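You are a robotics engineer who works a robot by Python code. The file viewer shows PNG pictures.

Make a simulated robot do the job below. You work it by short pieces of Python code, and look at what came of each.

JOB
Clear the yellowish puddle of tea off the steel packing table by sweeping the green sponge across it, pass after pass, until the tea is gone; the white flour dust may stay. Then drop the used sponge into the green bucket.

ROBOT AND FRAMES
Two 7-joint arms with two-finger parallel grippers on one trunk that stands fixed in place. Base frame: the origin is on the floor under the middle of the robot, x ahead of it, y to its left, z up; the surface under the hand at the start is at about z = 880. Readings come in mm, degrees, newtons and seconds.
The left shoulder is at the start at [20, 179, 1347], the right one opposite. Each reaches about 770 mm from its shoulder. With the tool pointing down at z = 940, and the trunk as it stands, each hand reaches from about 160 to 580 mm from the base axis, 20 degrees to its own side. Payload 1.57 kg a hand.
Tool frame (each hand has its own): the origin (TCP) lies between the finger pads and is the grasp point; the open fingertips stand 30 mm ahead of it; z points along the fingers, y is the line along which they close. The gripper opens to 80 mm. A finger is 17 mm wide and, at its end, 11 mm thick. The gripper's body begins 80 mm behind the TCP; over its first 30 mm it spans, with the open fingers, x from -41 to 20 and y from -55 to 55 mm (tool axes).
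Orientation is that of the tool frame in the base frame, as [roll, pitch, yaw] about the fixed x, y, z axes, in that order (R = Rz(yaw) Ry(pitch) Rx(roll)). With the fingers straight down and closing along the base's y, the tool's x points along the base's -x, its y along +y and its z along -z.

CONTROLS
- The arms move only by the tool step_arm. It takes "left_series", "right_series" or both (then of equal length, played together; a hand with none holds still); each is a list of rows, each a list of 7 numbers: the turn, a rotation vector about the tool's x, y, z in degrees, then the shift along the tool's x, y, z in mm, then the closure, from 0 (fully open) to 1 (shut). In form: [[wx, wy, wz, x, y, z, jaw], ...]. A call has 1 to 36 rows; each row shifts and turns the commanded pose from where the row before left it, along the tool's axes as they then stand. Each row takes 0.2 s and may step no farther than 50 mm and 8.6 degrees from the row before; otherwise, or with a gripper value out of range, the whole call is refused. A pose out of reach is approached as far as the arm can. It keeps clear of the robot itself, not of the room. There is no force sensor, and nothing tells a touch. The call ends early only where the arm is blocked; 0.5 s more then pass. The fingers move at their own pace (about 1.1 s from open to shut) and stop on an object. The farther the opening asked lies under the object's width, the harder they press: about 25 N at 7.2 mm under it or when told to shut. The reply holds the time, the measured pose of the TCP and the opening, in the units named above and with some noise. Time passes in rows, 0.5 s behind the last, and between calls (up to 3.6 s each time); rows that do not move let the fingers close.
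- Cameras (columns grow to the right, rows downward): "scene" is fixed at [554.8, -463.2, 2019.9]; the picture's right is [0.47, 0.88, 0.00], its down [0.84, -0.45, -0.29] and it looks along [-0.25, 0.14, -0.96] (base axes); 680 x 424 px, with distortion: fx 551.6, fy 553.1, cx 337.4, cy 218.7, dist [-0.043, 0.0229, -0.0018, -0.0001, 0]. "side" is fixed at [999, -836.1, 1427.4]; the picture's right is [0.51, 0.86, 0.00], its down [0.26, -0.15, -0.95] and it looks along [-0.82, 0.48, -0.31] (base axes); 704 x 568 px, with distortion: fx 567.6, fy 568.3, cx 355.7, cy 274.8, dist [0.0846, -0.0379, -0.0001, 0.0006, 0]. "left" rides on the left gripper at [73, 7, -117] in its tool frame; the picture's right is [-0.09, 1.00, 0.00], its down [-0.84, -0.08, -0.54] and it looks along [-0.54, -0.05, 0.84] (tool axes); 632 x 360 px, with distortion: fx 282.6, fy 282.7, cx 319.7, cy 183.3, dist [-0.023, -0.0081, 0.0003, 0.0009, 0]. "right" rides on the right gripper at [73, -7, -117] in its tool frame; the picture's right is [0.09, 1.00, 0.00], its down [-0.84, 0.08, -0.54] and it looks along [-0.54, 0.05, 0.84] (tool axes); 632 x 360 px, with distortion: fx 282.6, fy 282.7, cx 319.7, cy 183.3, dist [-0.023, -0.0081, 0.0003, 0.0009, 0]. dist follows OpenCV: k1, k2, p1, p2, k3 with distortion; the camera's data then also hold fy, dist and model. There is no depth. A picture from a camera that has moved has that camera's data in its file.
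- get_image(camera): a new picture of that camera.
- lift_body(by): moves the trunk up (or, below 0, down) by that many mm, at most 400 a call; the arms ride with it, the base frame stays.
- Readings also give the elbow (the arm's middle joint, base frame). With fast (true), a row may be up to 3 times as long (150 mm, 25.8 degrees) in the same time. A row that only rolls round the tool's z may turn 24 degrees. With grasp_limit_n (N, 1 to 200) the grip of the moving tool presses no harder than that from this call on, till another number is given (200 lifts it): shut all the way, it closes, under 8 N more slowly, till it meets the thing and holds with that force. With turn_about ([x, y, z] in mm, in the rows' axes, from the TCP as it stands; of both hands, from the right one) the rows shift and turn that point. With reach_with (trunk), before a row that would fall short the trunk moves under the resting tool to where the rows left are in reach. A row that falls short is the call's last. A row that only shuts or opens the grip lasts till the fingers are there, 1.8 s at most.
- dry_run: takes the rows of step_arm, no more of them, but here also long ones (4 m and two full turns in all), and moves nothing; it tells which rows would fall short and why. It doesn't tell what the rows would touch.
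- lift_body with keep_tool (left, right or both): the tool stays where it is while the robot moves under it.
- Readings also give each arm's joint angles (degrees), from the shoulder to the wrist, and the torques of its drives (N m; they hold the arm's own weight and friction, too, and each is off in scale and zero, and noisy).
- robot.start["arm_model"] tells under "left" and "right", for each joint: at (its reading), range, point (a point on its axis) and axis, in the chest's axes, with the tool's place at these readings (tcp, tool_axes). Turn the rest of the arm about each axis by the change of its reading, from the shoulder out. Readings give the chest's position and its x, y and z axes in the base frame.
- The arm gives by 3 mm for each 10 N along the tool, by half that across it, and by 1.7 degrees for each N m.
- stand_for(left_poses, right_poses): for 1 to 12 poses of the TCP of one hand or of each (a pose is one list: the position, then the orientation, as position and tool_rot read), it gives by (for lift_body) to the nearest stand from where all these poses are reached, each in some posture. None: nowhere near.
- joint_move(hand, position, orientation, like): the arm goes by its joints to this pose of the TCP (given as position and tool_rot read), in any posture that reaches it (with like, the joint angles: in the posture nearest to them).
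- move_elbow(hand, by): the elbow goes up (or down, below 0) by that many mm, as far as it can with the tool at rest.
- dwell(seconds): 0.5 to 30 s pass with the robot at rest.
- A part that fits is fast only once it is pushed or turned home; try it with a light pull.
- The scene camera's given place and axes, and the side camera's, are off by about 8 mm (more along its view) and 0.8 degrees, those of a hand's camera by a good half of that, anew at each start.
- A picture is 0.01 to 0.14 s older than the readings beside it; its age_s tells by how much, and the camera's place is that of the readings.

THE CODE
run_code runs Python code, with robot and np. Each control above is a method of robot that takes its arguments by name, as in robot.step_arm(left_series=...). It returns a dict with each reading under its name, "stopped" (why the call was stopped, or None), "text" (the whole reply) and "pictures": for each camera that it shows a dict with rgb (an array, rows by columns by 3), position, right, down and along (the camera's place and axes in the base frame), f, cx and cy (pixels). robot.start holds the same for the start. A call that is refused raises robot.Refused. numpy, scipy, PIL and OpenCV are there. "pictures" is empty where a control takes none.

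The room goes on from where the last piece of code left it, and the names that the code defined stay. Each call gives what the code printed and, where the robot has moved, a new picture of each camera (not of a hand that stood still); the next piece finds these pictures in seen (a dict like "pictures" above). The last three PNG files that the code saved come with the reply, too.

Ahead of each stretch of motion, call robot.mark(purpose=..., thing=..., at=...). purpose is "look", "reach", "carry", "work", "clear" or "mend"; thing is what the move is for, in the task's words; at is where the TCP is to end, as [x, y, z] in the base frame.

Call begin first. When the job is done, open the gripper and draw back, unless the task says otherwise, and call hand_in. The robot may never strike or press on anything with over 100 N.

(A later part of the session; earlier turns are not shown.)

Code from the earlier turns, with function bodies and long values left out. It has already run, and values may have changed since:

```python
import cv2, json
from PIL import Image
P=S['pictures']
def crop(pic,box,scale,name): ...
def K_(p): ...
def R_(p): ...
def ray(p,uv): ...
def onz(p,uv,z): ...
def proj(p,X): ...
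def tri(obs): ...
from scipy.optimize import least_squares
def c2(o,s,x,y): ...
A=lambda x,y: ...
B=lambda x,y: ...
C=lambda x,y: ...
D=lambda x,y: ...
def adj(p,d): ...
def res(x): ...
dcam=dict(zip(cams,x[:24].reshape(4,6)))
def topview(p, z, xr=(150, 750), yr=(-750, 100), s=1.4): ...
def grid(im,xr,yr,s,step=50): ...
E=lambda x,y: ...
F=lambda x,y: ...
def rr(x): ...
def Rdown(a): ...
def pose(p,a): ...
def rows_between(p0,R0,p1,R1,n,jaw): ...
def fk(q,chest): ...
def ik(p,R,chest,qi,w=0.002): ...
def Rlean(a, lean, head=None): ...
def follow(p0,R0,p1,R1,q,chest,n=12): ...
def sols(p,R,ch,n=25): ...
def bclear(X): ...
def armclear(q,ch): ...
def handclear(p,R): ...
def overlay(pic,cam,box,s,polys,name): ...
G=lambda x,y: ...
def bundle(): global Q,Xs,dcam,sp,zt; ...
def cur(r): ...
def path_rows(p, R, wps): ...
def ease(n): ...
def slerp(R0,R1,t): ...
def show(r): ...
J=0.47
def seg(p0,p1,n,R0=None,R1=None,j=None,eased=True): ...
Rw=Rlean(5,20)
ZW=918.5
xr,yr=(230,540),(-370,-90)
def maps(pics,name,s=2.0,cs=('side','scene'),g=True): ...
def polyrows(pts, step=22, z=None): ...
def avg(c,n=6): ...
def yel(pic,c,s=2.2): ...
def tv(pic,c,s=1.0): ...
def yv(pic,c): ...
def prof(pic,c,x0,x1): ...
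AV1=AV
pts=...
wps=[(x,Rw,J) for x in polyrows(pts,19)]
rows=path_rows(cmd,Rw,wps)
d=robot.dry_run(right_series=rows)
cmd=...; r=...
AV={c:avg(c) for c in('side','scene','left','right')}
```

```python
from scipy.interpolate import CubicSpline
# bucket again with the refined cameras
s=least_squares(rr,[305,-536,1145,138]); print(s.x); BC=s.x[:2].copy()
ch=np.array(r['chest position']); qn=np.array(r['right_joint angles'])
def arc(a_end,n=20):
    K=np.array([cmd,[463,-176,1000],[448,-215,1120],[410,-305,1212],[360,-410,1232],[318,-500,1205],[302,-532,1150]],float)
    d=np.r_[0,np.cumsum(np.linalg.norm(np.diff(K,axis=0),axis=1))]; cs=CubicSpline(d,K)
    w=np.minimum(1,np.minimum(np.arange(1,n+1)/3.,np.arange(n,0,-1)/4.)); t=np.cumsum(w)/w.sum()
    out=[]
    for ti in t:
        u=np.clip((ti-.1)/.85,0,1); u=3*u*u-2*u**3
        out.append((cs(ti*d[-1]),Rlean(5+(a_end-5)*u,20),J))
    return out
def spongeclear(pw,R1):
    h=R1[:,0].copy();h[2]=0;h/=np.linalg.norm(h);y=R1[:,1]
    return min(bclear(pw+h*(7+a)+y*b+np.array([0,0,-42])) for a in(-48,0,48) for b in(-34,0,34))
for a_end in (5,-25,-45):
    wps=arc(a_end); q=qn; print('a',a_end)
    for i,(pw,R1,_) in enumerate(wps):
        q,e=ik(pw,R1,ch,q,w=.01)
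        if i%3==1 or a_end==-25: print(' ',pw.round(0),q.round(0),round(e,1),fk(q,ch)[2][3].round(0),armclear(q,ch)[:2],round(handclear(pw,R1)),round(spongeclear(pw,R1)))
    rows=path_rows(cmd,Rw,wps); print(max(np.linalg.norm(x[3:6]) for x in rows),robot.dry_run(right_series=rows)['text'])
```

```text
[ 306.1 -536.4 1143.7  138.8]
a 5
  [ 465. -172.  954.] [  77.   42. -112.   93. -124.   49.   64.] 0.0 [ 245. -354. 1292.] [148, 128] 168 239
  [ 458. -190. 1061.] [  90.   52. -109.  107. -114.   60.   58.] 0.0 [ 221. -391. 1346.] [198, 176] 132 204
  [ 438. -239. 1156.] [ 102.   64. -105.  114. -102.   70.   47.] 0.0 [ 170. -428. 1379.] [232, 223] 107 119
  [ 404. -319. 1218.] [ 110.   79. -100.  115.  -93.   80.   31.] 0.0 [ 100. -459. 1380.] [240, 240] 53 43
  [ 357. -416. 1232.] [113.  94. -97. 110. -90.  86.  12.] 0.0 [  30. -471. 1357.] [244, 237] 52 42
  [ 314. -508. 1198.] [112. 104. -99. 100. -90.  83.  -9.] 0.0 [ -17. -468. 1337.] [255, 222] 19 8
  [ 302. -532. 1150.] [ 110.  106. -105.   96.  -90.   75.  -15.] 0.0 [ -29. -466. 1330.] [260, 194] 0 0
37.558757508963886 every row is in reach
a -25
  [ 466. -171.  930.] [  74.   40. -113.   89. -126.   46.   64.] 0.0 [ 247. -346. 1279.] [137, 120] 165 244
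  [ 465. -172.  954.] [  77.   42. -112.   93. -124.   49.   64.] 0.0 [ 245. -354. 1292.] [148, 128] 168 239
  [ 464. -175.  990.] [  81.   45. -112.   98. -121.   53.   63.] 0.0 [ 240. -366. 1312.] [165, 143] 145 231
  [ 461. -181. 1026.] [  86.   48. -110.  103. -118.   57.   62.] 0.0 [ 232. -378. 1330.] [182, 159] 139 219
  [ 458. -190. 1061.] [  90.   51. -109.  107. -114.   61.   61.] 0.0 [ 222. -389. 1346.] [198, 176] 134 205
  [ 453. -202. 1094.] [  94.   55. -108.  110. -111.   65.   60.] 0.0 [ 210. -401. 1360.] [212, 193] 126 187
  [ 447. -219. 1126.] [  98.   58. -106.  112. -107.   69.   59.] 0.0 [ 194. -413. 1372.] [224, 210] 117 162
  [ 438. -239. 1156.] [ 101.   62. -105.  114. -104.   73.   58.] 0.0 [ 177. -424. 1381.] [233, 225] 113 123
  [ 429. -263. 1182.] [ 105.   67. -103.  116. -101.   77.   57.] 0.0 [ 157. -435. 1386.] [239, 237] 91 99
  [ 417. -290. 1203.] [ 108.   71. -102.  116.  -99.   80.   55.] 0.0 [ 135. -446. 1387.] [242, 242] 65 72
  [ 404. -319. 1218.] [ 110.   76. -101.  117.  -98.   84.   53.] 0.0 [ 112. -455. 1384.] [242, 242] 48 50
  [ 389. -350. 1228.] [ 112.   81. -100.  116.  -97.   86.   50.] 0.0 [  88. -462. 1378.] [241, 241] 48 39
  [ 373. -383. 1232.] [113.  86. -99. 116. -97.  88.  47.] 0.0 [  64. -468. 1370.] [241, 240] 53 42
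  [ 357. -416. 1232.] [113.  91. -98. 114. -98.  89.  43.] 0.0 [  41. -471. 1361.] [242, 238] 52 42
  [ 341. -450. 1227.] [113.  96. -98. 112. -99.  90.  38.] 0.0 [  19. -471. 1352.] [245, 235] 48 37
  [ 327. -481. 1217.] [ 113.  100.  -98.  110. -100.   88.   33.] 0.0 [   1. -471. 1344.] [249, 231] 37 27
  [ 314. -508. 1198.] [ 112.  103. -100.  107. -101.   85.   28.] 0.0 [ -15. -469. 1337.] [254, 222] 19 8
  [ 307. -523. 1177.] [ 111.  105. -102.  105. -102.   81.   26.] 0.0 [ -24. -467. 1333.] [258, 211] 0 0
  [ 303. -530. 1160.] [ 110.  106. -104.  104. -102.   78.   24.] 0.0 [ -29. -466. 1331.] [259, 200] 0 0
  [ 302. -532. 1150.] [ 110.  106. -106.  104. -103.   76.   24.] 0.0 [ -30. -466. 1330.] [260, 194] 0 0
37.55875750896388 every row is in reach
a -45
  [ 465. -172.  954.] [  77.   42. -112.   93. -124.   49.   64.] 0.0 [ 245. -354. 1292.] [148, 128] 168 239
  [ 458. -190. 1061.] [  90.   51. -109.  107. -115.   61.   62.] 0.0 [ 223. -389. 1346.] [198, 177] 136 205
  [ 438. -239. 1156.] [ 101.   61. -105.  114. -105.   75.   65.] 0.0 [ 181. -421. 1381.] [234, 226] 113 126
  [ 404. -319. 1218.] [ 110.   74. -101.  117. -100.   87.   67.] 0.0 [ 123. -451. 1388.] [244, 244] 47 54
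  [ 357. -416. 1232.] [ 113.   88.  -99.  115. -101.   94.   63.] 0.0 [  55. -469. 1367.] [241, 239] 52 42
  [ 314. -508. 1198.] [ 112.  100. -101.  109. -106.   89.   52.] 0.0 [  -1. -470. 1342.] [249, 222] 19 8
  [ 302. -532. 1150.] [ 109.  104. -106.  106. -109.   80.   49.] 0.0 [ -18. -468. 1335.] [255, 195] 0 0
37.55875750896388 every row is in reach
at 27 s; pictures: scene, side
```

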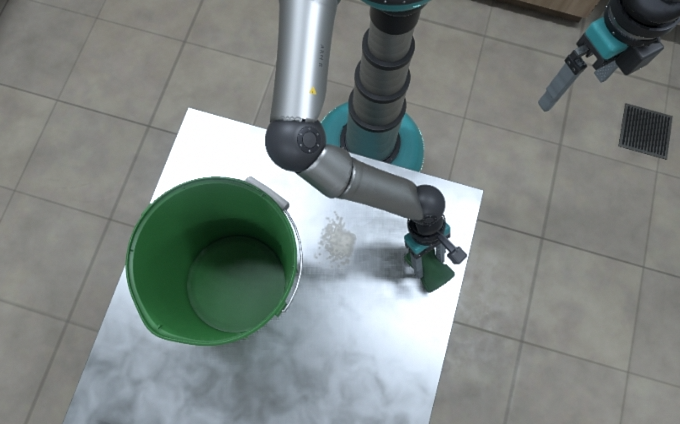

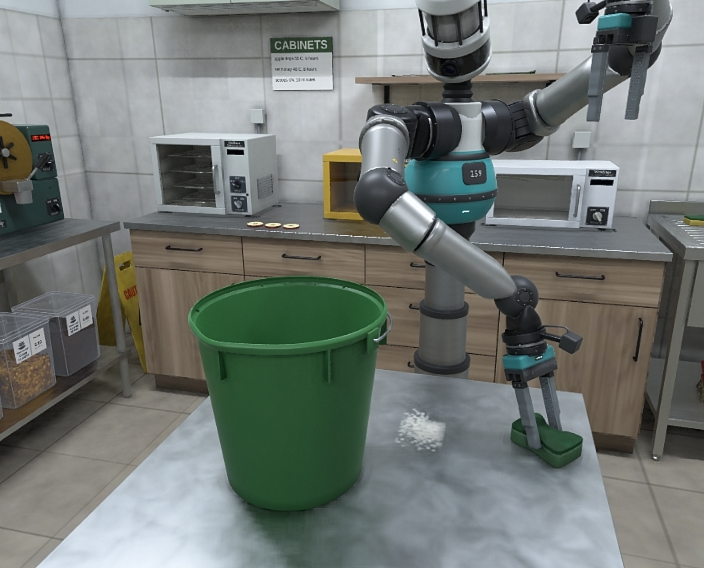

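```python
wps=arc(-10)
rows=path_rows(cmd,Rw,wps)
robot.mark(purpose="carry",thing="used sponge",at=wps[-1][0].tolist())
r=robot.step_arm(right_series=rows); show(r); cmd=wps[-1][0]; Rc=wps[-1][1]
```

```text
stopped None
t 31.6
right_position [299.1, -533.0, 1147.7]
right_tool_rot [-179.9, -20.0, -10.2]
right_grip_width 43.9
right_joint angles [112.5, 107.7, -107.7, 101.0, -97.2, 75.1, 4.4]
right_joint torques [3.09, -4.51, 6.54, 0.83, 0.13, -0.29, 0.04]
right_elbow [-35.8, -466.0, 1326.2]
chest position [0.6, 0.1, 1356.9]
at 32 s; pictures: scene, right, side
```

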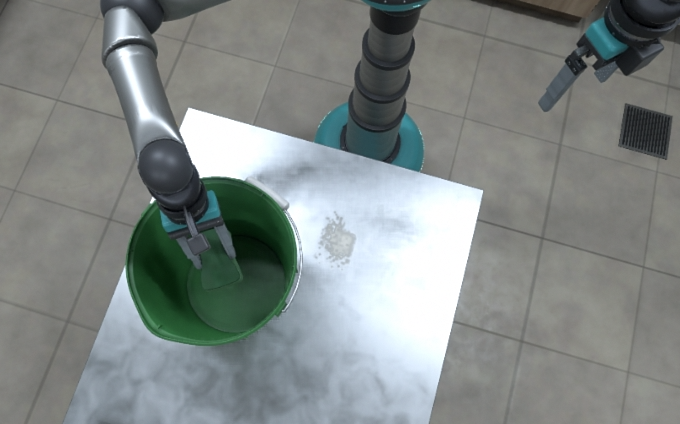

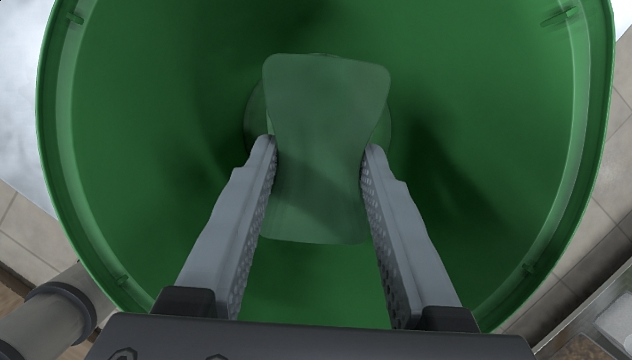

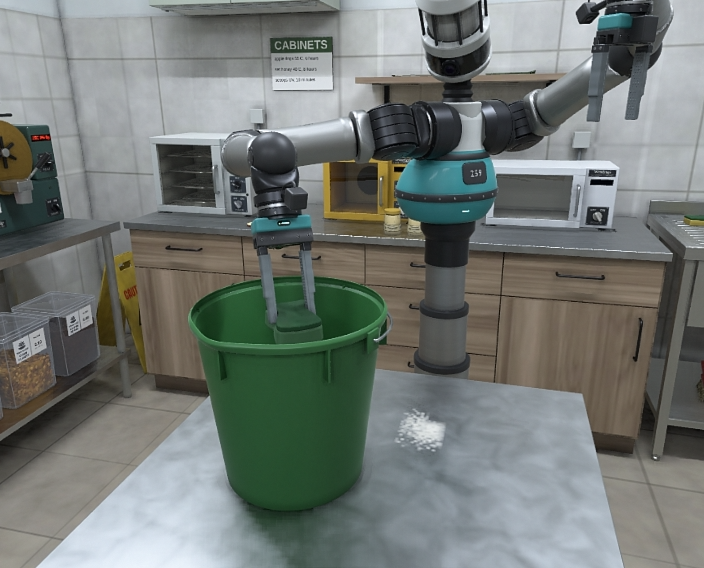

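```python
AV2=AV
AV={c:avg(c) for c in('side','scene','left')}
xr,yr=(230,540),(-370,-90)
maps(AV,'a.png',cs=('side','left'),g=False,s=2.2)
Image.fromarray(np.hstack([yel(AV[c],c,1.8) for c in('side','left','scene')])).save('b.png')
crop(AV['side'],(370,365,620,560),4,'c.png')
print('y   ',np.arange(-115,-295,-10))
for c in('side','left'):
    for a,b in((303,313),(335,360),(365,400),(405,430),(458,480)): print(c,a,b,prof(AV[c],c,a,b))
```

```text
y    [-115 -125 -135 -145 -155 -165 -175 -185 -195 -205 -215 -225 -235 -245
 -255 -265 -275 -285]
side 303 313 [-61 -64 -64 -65 -67 -68 -68 -67 -69 -75 -77 -81 -81 -82 -83 -80 -78 -50]
side 335 360 [-64 -64 -66 -64 -62 -62 -61 -61 -64 -68 -72 -73 -76 -75 -76 -76 -63 -36]
side 365 400 [-65 -66 -66 -64 -61 -60 -61 -61 -62 -66 -68 -69 -71 -73 -75 -79 -83 -86]
side 405 430 [-68 -68 -67 -66 -65 -61 -62 -64 -64 -65 -66 -70 -73 -74 -77 -78 -79 -81]
side 458 480 [-67 -67 -68 -68 -70 -70 -70 -69 -69 -70 -72 -73 -72 -73 -74 -75 -75 -77]
left 303 313 [-35 -42 -48 -53 -60 -62 -60 -58 -57 -58 -60 -59 -59 -59 -59 -58 -60 -36]
left 335 360 [-63 -63 -63 -62 -56 -53 -53 -53 -54 -54 -53 -52 -53 -52 -52 -53 -44 -20]
left 365 400 [-62 -61 -61 -58 -51 -51 -50 -48 -47 -50 -53 -53 -52 -51 -51 -53 -55 -56]
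left 405 430 [-62 -60 -58 -56 -52 -48 -49 -50 -48 -49 -50 -49 -51 -53 -53 -54 -55 -56]
left 458 480 [-54 -53 -54 -53 -54 -54 -52 -52 -50 -51 -52 -52 -51 -50 -52 -50 -50 -53]
at 32 s; pictures: a.png, b.png, c.png
```

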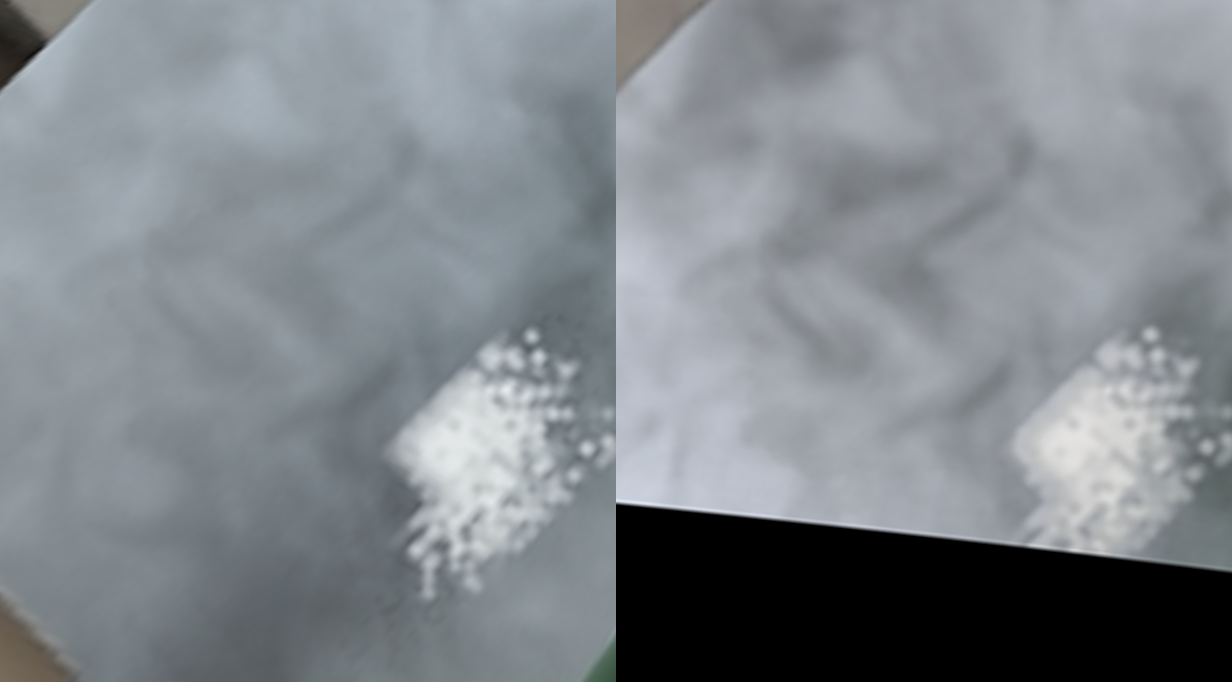

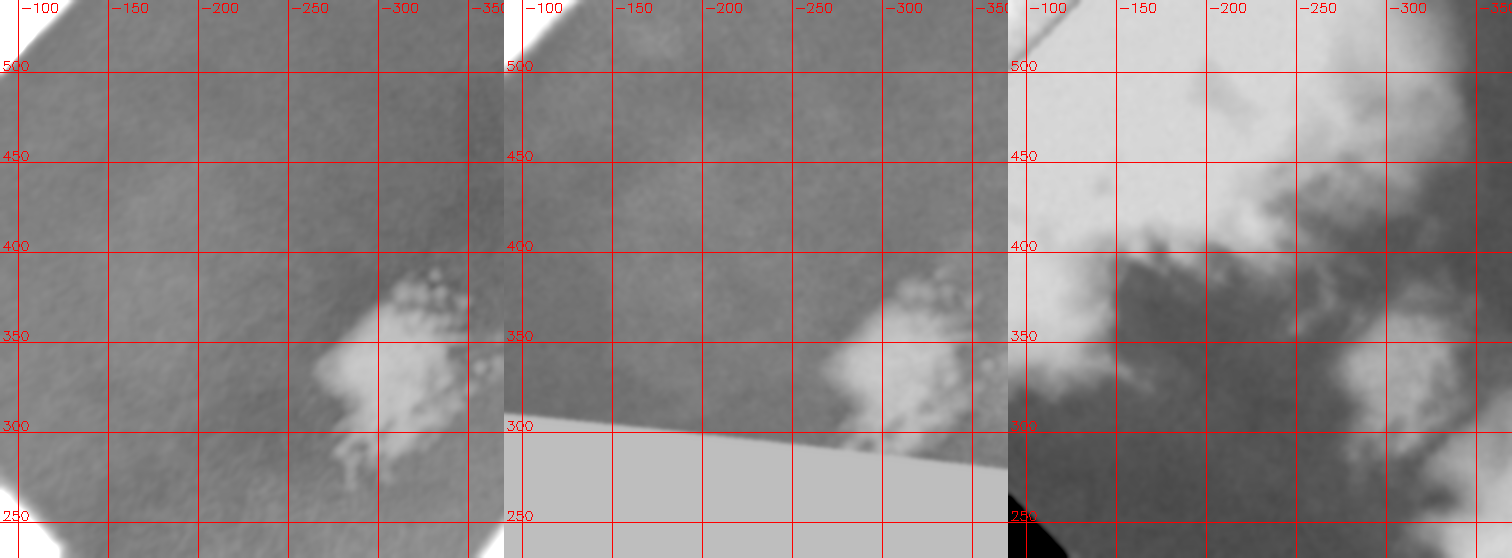

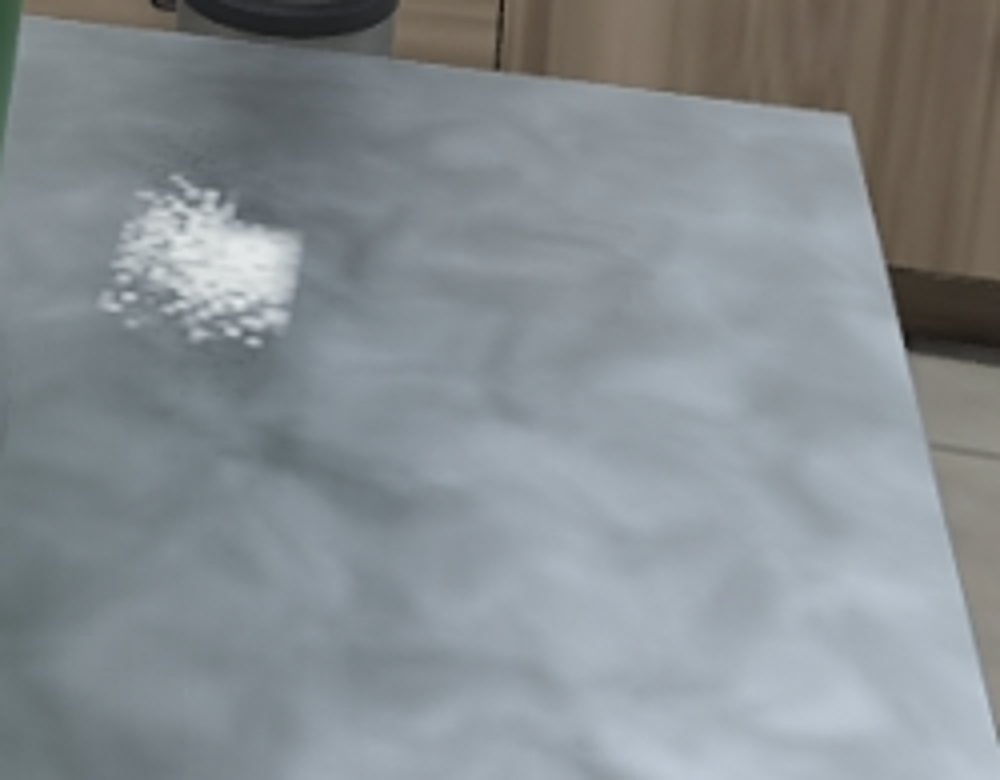

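```python
up=np.array([280,-505,1275.])
robot.mark(purpose="clear",thing="used sponge",at=up.tolist())
wps=[(cmd,Rc,0)]+seg(cmd,up,6,Rc,Rc,0)
r=robot.step_arm(right_series=path_rows(cmd,Rc,wps)); show(r)
crop(seen['scene'],(110,150,330,370),4,'a.png')
```

```text
stopped None
t 33.8
right_position [279.4, -506.5, 1274.0]
right_tool_rot [-179.9, -20.0, -10.2]
right_grip_width 79.9
right_joint angles [117.5, 105.2, -87.1, 105.7, -92.6, 100.6, 9.5]
right_joint torques [3.68, -4.29, 6.02, 0.94, 0.21, -0.2, 0.02]
right_elbow [-22.7, -465.3, 1335.8]
chest position [0.8, 0.1, 1356.9]
at 34 s; pictures: scene, right, side, a.png
```

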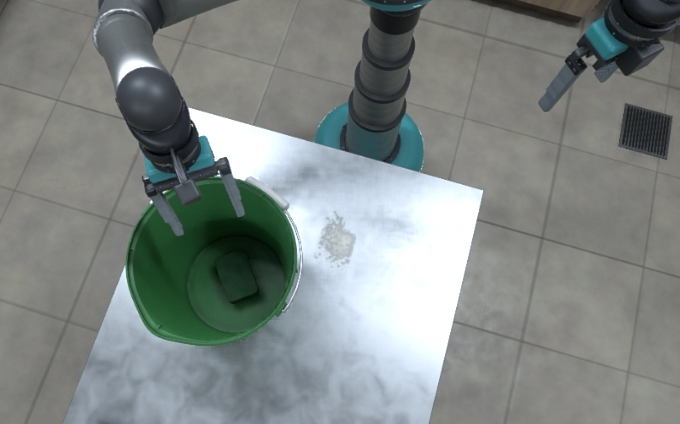

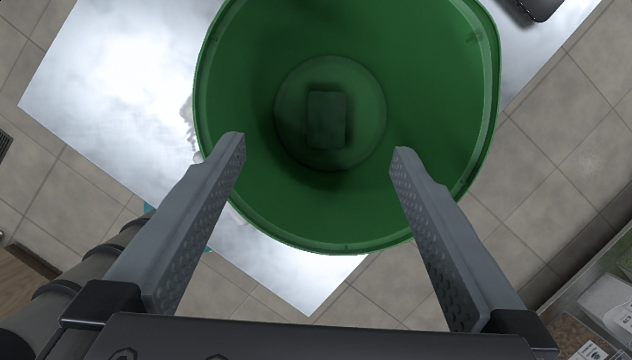

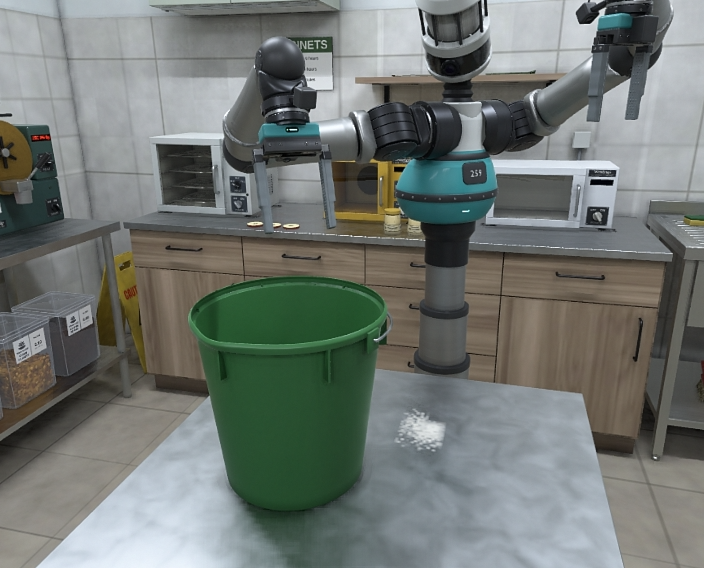

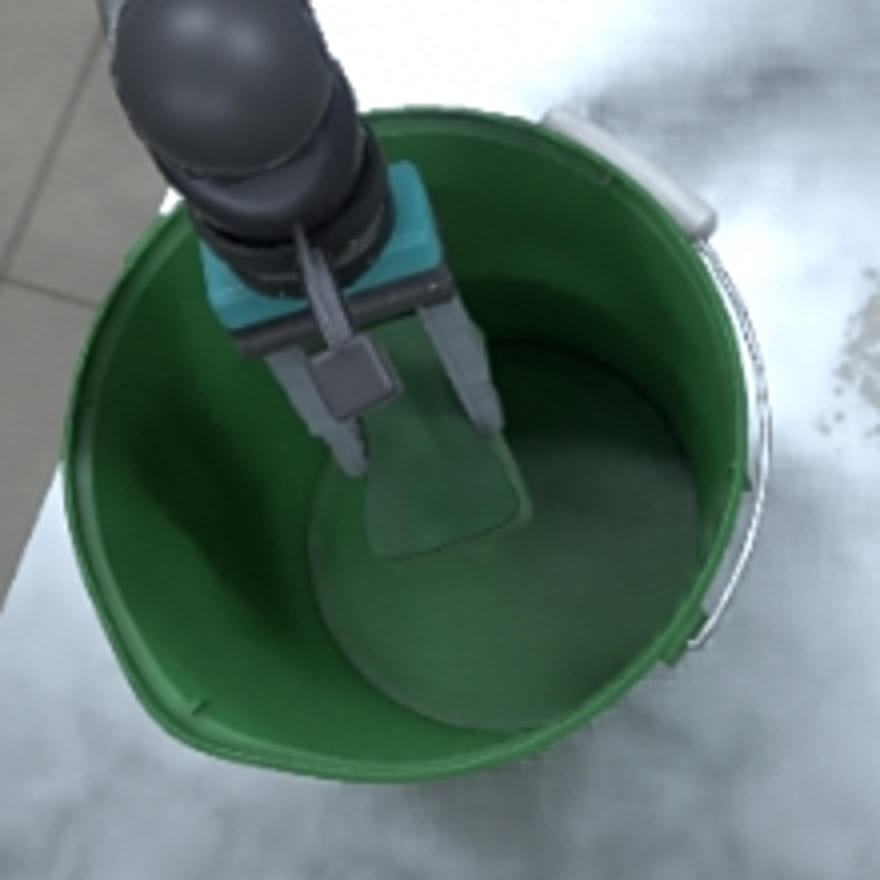

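Request:
hand_in()

```text
Handed in.
```

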